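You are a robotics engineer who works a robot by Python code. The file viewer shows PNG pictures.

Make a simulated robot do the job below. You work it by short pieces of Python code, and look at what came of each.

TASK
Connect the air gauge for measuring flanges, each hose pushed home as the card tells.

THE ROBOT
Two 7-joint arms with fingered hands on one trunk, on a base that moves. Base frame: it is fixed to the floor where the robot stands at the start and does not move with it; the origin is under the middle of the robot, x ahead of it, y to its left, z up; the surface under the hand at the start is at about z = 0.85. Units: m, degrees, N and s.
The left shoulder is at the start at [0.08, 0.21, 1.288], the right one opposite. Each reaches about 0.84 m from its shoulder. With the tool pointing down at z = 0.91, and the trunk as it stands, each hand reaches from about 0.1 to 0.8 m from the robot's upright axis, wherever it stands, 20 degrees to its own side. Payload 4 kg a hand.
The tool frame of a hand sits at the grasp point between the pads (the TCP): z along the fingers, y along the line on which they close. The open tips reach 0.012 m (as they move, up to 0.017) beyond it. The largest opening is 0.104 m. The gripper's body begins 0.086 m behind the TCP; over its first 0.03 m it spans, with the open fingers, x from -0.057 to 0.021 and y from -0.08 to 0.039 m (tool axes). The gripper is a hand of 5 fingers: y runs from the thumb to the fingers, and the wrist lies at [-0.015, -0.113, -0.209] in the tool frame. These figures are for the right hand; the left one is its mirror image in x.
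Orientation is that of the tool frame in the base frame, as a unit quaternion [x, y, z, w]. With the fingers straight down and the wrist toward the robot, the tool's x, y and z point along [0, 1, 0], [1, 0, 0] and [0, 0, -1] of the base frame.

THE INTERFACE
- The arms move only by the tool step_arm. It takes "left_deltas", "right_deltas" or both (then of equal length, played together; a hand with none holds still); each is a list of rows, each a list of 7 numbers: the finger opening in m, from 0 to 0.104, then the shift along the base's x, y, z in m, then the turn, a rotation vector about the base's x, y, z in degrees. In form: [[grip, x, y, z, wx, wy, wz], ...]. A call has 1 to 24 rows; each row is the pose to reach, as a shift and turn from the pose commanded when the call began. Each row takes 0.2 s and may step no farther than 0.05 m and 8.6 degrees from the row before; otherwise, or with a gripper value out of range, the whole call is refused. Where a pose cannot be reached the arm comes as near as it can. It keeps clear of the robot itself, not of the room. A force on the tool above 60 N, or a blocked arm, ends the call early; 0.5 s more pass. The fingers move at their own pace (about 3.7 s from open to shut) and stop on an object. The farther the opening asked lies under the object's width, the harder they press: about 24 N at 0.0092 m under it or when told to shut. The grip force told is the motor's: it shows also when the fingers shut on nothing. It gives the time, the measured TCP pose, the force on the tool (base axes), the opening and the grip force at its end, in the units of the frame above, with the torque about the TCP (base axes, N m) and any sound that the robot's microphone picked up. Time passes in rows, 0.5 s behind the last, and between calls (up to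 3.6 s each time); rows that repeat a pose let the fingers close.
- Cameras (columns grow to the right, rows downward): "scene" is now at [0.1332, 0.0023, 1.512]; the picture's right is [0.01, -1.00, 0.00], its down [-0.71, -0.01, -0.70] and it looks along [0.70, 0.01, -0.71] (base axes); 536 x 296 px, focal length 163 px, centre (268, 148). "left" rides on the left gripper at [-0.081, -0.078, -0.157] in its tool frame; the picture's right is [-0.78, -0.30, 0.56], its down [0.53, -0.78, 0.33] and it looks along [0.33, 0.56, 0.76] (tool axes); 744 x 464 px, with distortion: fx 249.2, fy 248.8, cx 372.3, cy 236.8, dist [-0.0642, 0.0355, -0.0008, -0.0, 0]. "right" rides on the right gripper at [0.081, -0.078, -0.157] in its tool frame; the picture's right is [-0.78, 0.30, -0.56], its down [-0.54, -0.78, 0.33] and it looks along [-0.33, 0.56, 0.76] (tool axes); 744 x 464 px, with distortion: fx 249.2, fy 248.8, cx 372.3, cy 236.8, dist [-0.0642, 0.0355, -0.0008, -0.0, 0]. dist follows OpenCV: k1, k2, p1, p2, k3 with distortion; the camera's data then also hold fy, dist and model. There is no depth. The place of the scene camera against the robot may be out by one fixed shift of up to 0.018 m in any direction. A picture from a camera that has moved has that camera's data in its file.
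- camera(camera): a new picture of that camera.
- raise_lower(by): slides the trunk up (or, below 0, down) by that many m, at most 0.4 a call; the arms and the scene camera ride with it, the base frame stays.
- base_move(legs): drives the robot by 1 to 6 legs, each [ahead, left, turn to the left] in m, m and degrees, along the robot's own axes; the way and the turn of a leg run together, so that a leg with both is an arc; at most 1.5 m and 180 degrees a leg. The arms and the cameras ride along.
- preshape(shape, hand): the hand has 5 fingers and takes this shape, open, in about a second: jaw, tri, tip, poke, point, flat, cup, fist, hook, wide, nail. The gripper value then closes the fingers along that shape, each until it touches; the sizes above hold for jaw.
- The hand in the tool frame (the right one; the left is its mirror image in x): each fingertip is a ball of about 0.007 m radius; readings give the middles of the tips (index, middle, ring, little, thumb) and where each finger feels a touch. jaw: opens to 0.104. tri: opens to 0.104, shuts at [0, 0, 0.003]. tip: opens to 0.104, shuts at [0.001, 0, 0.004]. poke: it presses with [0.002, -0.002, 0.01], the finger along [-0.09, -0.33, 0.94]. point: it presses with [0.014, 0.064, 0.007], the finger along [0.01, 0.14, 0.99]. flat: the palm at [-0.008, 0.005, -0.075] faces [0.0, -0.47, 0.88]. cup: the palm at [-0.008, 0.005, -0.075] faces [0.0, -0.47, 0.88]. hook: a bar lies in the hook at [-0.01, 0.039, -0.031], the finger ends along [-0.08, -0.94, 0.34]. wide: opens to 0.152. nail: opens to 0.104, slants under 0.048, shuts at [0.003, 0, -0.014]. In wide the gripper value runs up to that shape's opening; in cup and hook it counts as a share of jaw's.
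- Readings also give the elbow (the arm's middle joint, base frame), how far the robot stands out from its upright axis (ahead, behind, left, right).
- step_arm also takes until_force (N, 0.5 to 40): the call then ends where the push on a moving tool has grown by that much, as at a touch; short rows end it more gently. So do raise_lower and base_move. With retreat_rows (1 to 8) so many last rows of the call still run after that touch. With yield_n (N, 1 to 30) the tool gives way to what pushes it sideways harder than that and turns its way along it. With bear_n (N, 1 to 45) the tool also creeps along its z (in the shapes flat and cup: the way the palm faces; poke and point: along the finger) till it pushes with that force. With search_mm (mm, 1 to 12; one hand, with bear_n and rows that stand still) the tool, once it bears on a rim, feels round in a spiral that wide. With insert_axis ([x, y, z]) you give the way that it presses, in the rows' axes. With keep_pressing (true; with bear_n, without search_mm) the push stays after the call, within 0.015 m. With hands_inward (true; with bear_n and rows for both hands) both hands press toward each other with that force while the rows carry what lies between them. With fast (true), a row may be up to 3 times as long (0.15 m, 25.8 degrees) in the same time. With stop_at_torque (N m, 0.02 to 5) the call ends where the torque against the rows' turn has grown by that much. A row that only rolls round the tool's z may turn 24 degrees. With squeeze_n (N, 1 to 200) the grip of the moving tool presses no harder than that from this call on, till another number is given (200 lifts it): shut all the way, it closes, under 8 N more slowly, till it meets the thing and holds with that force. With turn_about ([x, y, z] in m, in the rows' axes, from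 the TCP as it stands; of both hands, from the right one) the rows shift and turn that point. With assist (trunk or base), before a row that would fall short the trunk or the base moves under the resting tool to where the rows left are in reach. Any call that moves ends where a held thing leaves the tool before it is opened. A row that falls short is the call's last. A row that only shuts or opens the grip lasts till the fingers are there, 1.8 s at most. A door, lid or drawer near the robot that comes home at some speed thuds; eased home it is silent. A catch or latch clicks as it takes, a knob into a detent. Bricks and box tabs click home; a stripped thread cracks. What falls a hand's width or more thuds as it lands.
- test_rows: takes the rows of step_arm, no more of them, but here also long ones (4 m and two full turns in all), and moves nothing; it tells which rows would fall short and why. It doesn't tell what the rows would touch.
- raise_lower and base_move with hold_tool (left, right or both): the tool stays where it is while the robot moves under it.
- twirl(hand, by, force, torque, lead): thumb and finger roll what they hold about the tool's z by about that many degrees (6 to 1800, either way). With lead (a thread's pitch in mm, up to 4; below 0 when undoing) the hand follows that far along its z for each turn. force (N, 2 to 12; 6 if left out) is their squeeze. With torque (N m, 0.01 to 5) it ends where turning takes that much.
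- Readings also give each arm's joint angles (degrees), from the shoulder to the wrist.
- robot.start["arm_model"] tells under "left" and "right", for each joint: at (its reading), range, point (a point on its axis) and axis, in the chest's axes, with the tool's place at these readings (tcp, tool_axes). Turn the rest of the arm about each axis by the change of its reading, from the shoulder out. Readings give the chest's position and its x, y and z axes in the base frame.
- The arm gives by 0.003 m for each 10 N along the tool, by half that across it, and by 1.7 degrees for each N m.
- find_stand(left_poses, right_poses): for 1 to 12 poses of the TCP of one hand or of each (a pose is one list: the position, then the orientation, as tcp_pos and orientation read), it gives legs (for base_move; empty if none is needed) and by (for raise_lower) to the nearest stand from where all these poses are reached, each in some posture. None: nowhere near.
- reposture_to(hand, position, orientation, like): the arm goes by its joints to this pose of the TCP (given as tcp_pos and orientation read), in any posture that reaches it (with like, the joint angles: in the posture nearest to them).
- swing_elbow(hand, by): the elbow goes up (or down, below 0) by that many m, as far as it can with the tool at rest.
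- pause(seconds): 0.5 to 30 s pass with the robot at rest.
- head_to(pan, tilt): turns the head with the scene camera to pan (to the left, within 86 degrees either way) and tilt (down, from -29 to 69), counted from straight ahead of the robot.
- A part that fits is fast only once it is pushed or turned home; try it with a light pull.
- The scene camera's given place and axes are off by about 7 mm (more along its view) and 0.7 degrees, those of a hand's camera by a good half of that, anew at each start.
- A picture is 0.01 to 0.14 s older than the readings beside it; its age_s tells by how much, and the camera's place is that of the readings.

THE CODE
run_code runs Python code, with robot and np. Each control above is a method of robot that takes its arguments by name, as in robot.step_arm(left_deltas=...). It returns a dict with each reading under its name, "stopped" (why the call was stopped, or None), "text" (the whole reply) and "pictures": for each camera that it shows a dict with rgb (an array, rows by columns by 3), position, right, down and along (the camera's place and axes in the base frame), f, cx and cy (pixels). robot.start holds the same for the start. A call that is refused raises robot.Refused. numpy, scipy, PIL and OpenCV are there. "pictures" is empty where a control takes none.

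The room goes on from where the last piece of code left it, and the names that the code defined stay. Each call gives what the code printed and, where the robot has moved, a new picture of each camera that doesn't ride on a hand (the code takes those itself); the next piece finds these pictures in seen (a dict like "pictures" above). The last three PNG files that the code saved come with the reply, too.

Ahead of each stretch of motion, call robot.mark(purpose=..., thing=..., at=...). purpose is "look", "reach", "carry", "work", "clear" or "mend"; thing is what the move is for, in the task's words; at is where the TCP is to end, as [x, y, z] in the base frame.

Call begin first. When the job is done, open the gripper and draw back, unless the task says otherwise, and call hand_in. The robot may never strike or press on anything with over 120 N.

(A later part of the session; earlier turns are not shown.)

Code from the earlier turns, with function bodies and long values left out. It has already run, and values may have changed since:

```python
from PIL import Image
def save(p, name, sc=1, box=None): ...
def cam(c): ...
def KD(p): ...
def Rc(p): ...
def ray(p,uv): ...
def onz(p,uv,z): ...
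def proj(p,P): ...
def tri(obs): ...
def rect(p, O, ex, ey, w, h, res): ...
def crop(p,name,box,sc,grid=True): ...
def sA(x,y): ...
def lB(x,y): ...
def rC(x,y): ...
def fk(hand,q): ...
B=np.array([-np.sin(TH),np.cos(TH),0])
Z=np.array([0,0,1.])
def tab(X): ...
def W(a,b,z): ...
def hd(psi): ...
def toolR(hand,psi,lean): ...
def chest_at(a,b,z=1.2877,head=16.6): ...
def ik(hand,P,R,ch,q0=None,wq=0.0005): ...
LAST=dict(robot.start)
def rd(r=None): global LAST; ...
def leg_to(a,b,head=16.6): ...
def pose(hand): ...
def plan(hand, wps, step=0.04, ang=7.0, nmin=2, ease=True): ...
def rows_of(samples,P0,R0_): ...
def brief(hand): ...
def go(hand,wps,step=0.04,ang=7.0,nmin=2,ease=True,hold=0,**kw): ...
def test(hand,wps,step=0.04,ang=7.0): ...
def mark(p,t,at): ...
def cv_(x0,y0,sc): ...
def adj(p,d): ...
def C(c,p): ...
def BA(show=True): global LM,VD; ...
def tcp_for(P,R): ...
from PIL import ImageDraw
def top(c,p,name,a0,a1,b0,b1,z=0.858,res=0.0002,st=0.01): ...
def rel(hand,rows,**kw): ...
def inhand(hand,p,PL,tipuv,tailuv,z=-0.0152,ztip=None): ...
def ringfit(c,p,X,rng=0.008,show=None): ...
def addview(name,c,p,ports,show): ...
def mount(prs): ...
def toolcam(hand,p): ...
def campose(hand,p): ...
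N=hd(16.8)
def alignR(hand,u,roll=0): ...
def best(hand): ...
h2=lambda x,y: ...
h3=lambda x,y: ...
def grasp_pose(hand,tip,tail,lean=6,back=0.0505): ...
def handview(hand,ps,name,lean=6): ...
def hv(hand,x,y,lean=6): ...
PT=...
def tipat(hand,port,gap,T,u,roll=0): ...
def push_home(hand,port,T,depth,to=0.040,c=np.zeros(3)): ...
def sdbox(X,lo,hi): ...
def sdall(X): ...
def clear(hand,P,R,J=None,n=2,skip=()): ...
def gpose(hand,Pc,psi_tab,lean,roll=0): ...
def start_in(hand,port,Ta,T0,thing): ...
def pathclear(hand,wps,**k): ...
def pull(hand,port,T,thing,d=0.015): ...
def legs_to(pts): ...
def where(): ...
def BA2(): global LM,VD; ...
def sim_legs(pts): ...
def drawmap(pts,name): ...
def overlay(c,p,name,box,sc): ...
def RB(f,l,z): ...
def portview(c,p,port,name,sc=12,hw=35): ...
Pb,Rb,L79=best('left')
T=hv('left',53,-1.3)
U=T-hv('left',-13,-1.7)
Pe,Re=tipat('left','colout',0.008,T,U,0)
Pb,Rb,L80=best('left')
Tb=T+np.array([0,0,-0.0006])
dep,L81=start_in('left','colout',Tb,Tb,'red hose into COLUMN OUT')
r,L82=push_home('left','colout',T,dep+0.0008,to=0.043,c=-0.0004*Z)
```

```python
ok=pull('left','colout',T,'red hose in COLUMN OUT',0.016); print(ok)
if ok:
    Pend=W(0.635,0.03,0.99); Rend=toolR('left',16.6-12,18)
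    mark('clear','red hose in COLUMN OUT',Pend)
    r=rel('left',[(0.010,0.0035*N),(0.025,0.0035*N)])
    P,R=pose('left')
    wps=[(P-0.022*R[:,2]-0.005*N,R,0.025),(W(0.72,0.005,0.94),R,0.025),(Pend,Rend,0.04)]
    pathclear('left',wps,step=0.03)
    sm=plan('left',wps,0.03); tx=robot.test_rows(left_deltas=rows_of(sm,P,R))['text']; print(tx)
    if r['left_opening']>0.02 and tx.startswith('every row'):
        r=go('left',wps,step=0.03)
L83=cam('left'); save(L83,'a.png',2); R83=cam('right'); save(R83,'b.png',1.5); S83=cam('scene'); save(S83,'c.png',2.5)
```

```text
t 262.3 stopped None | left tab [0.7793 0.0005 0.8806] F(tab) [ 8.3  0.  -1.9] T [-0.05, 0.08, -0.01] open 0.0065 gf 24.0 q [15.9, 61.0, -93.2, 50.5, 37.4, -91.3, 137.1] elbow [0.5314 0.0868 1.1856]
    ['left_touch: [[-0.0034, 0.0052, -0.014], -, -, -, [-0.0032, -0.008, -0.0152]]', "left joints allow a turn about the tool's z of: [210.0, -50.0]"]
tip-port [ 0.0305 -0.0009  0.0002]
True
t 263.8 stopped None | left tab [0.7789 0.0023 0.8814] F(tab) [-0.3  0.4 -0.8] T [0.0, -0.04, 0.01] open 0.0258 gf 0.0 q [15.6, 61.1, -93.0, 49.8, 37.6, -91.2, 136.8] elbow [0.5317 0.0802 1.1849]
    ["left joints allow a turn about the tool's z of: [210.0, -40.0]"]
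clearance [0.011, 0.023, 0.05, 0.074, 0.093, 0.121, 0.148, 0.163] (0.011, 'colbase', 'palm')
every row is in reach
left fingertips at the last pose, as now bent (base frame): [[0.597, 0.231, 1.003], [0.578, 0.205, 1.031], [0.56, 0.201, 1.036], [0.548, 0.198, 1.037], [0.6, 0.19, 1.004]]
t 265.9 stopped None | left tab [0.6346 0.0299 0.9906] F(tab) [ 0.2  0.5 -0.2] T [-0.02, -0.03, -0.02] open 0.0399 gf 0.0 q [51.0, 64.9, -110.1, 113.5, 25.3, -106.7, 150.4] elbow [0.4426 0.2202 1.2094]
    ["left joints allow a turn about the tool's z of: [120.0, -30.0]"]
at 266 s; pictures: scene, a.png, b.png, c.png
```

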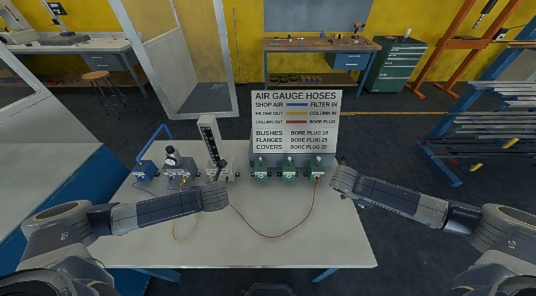

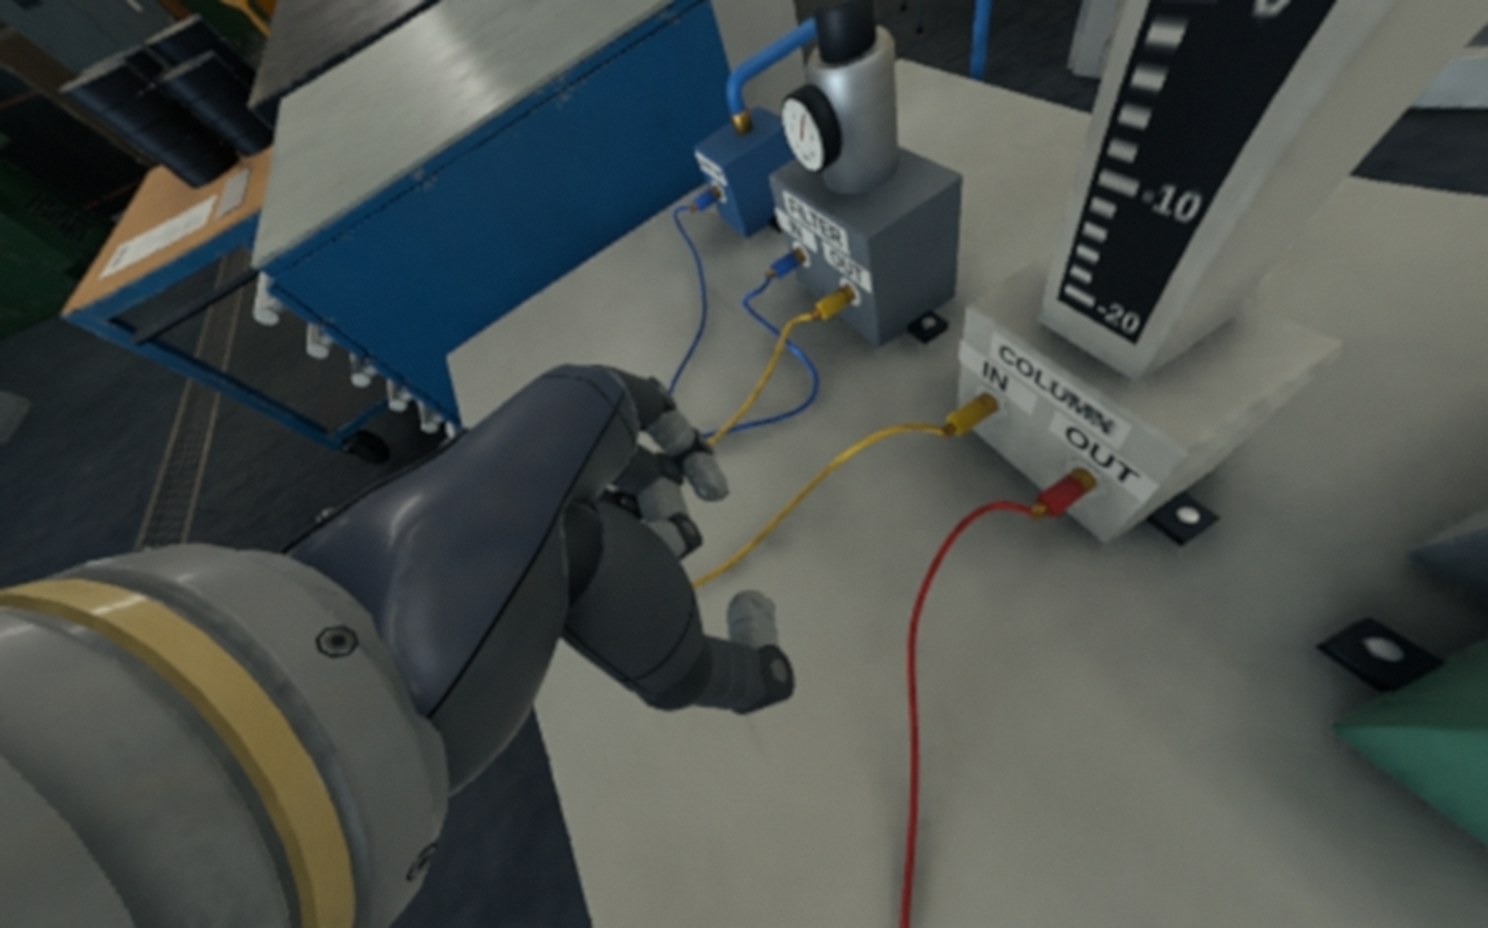

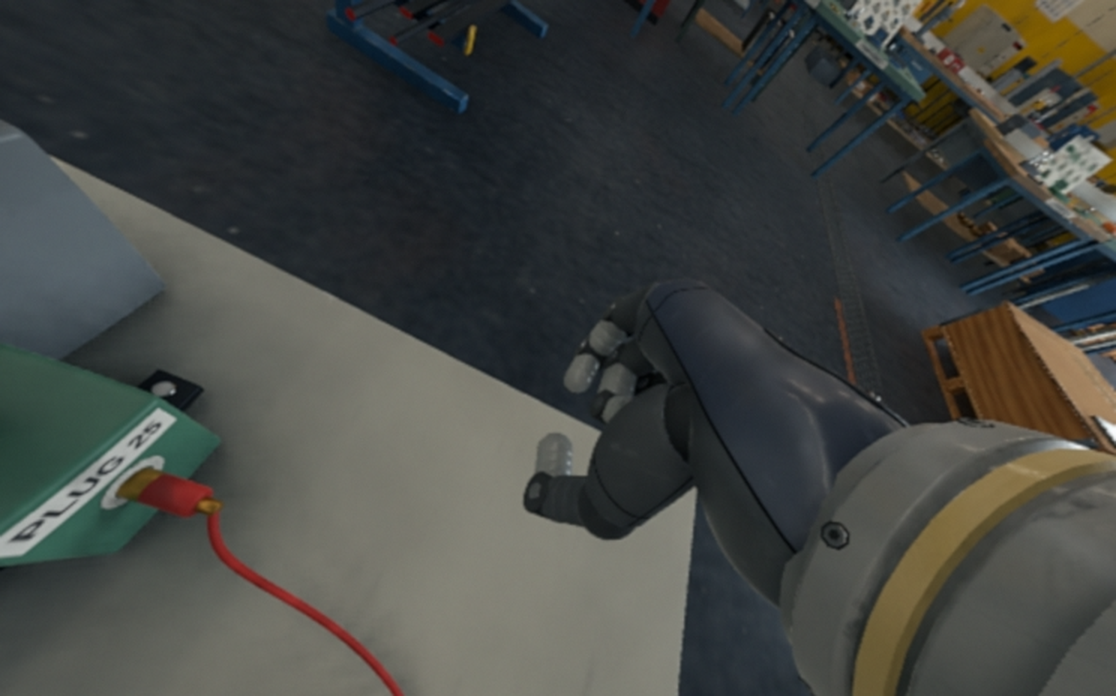

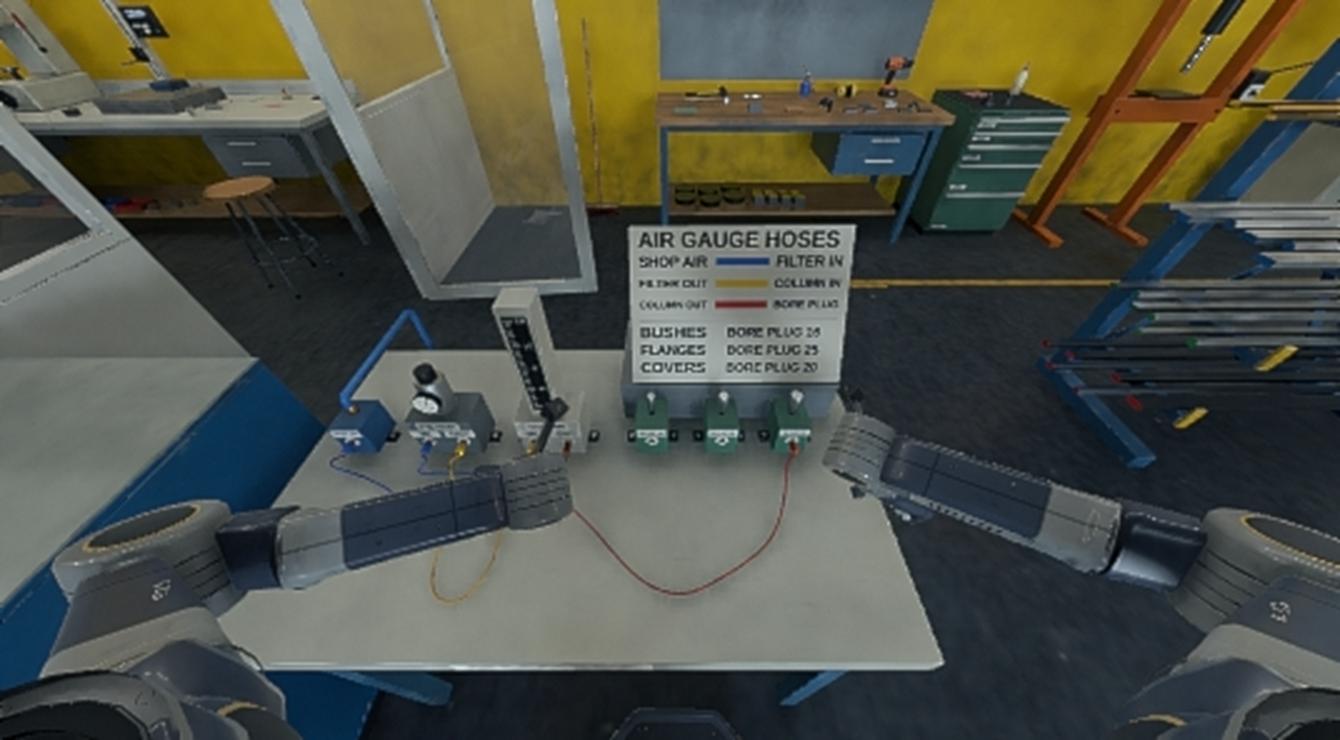

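```python
def avg(c,n=6):
    ps=[cam(c) for i in range(n)]; pm=dict(ps[0]); pm['rgb']=np.mean([p['rgb'] for p in ps],0).astype(np.uint8); return pm
Lf,Rf,Sf=avg('left'),avg('right'),avg('scene'); print(list(PT))
ims=[]
for k in [k for k in PT if k not in('g1','g2')]:
    c,p=('right',Rf) if k=='g3' else ('left',Lf); res=0.00012
    im=Image.fromarray(rect(C(c,p),PT[k]+0.015*N+0.018*B,-B,-N,0.036,0.07,res)); d=ImageDraw.Draw(im); d.text((2,2),k,fill=(255,0,255))
    for s in (0,0.036): y=(0.015+s)/res; d.line([0,y,60,y],fill=(255,0,255)); d.line([240,y,300,y],fill=(255,0,255))
    ims.append(np.array(im))
Image.fromarray(np.hstack(ims)).save('a.png'); overlay('scene',Sf,'b.png',(235,80,355,190),9)
print(LAST['left_opening'],LAST['right_opening'],[clear(h,*pose(h)) for h in('left','right')])
```

```text
['shop', 'fin', 'fout', 'colin', 'colout', 'g3']
0.0399 0.0245 [[(0.162, 'column', 'cam'), (0.163, 'colbase', 'itip')], [(0.154, 'table', 'ipip'), (0.166, 'g3', 'ttip')]]
at 266 s; pictures: a.png, b.png
```

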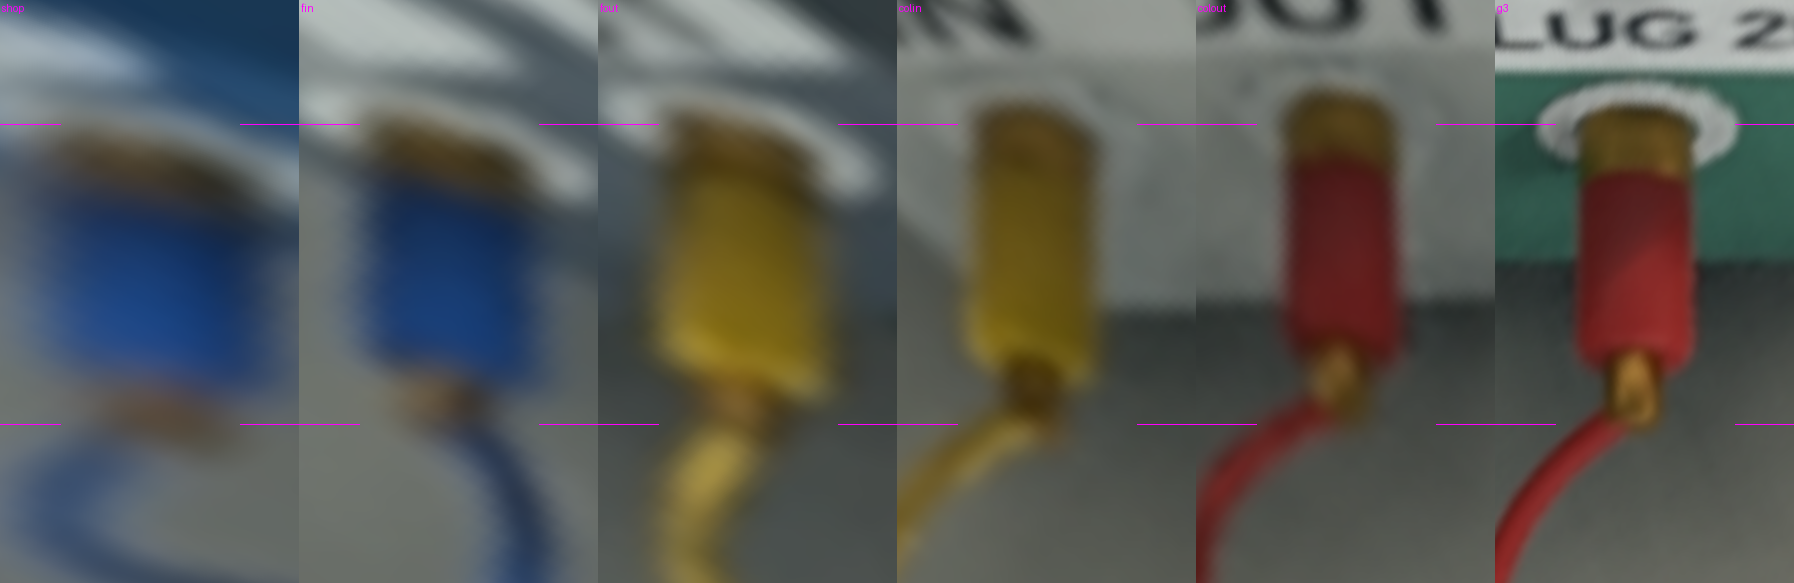

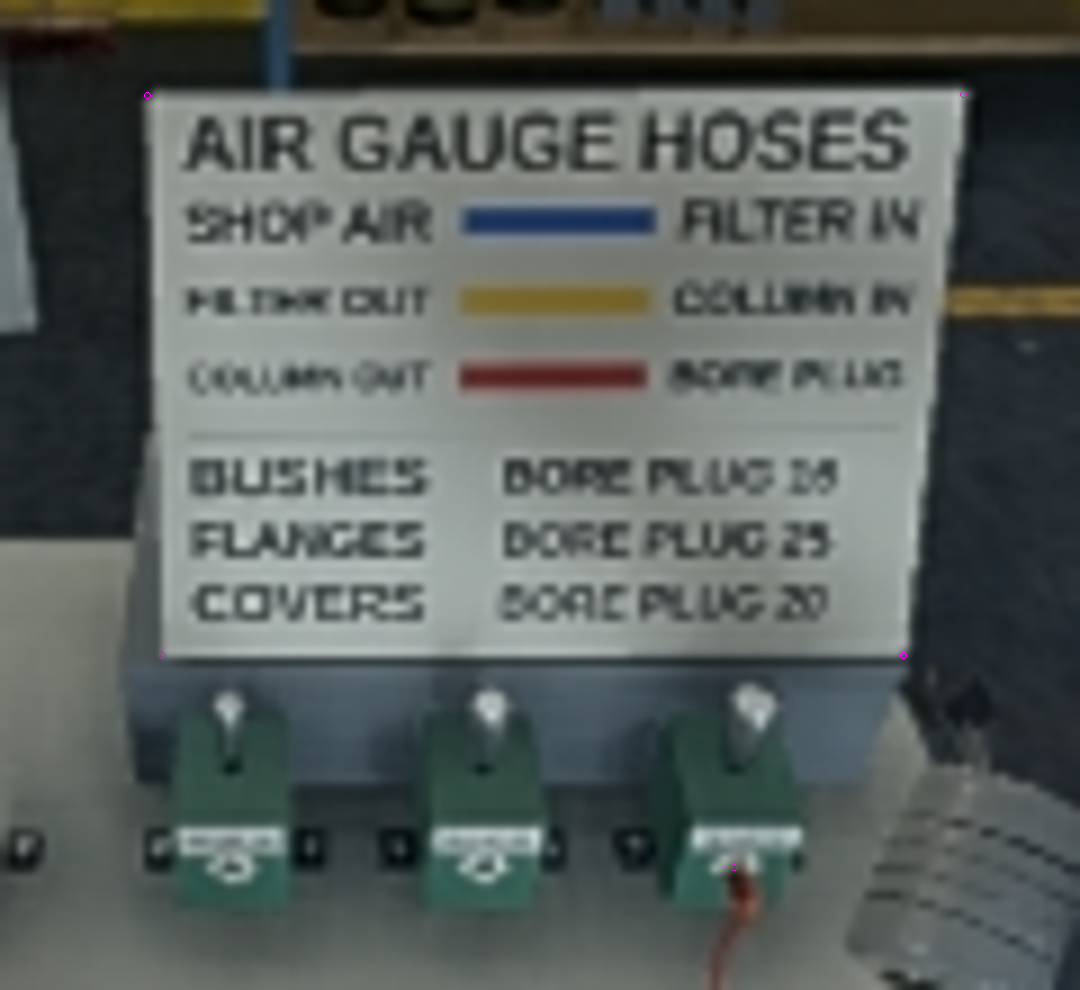

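Request:
hand_in()

```text
Handed in.
```

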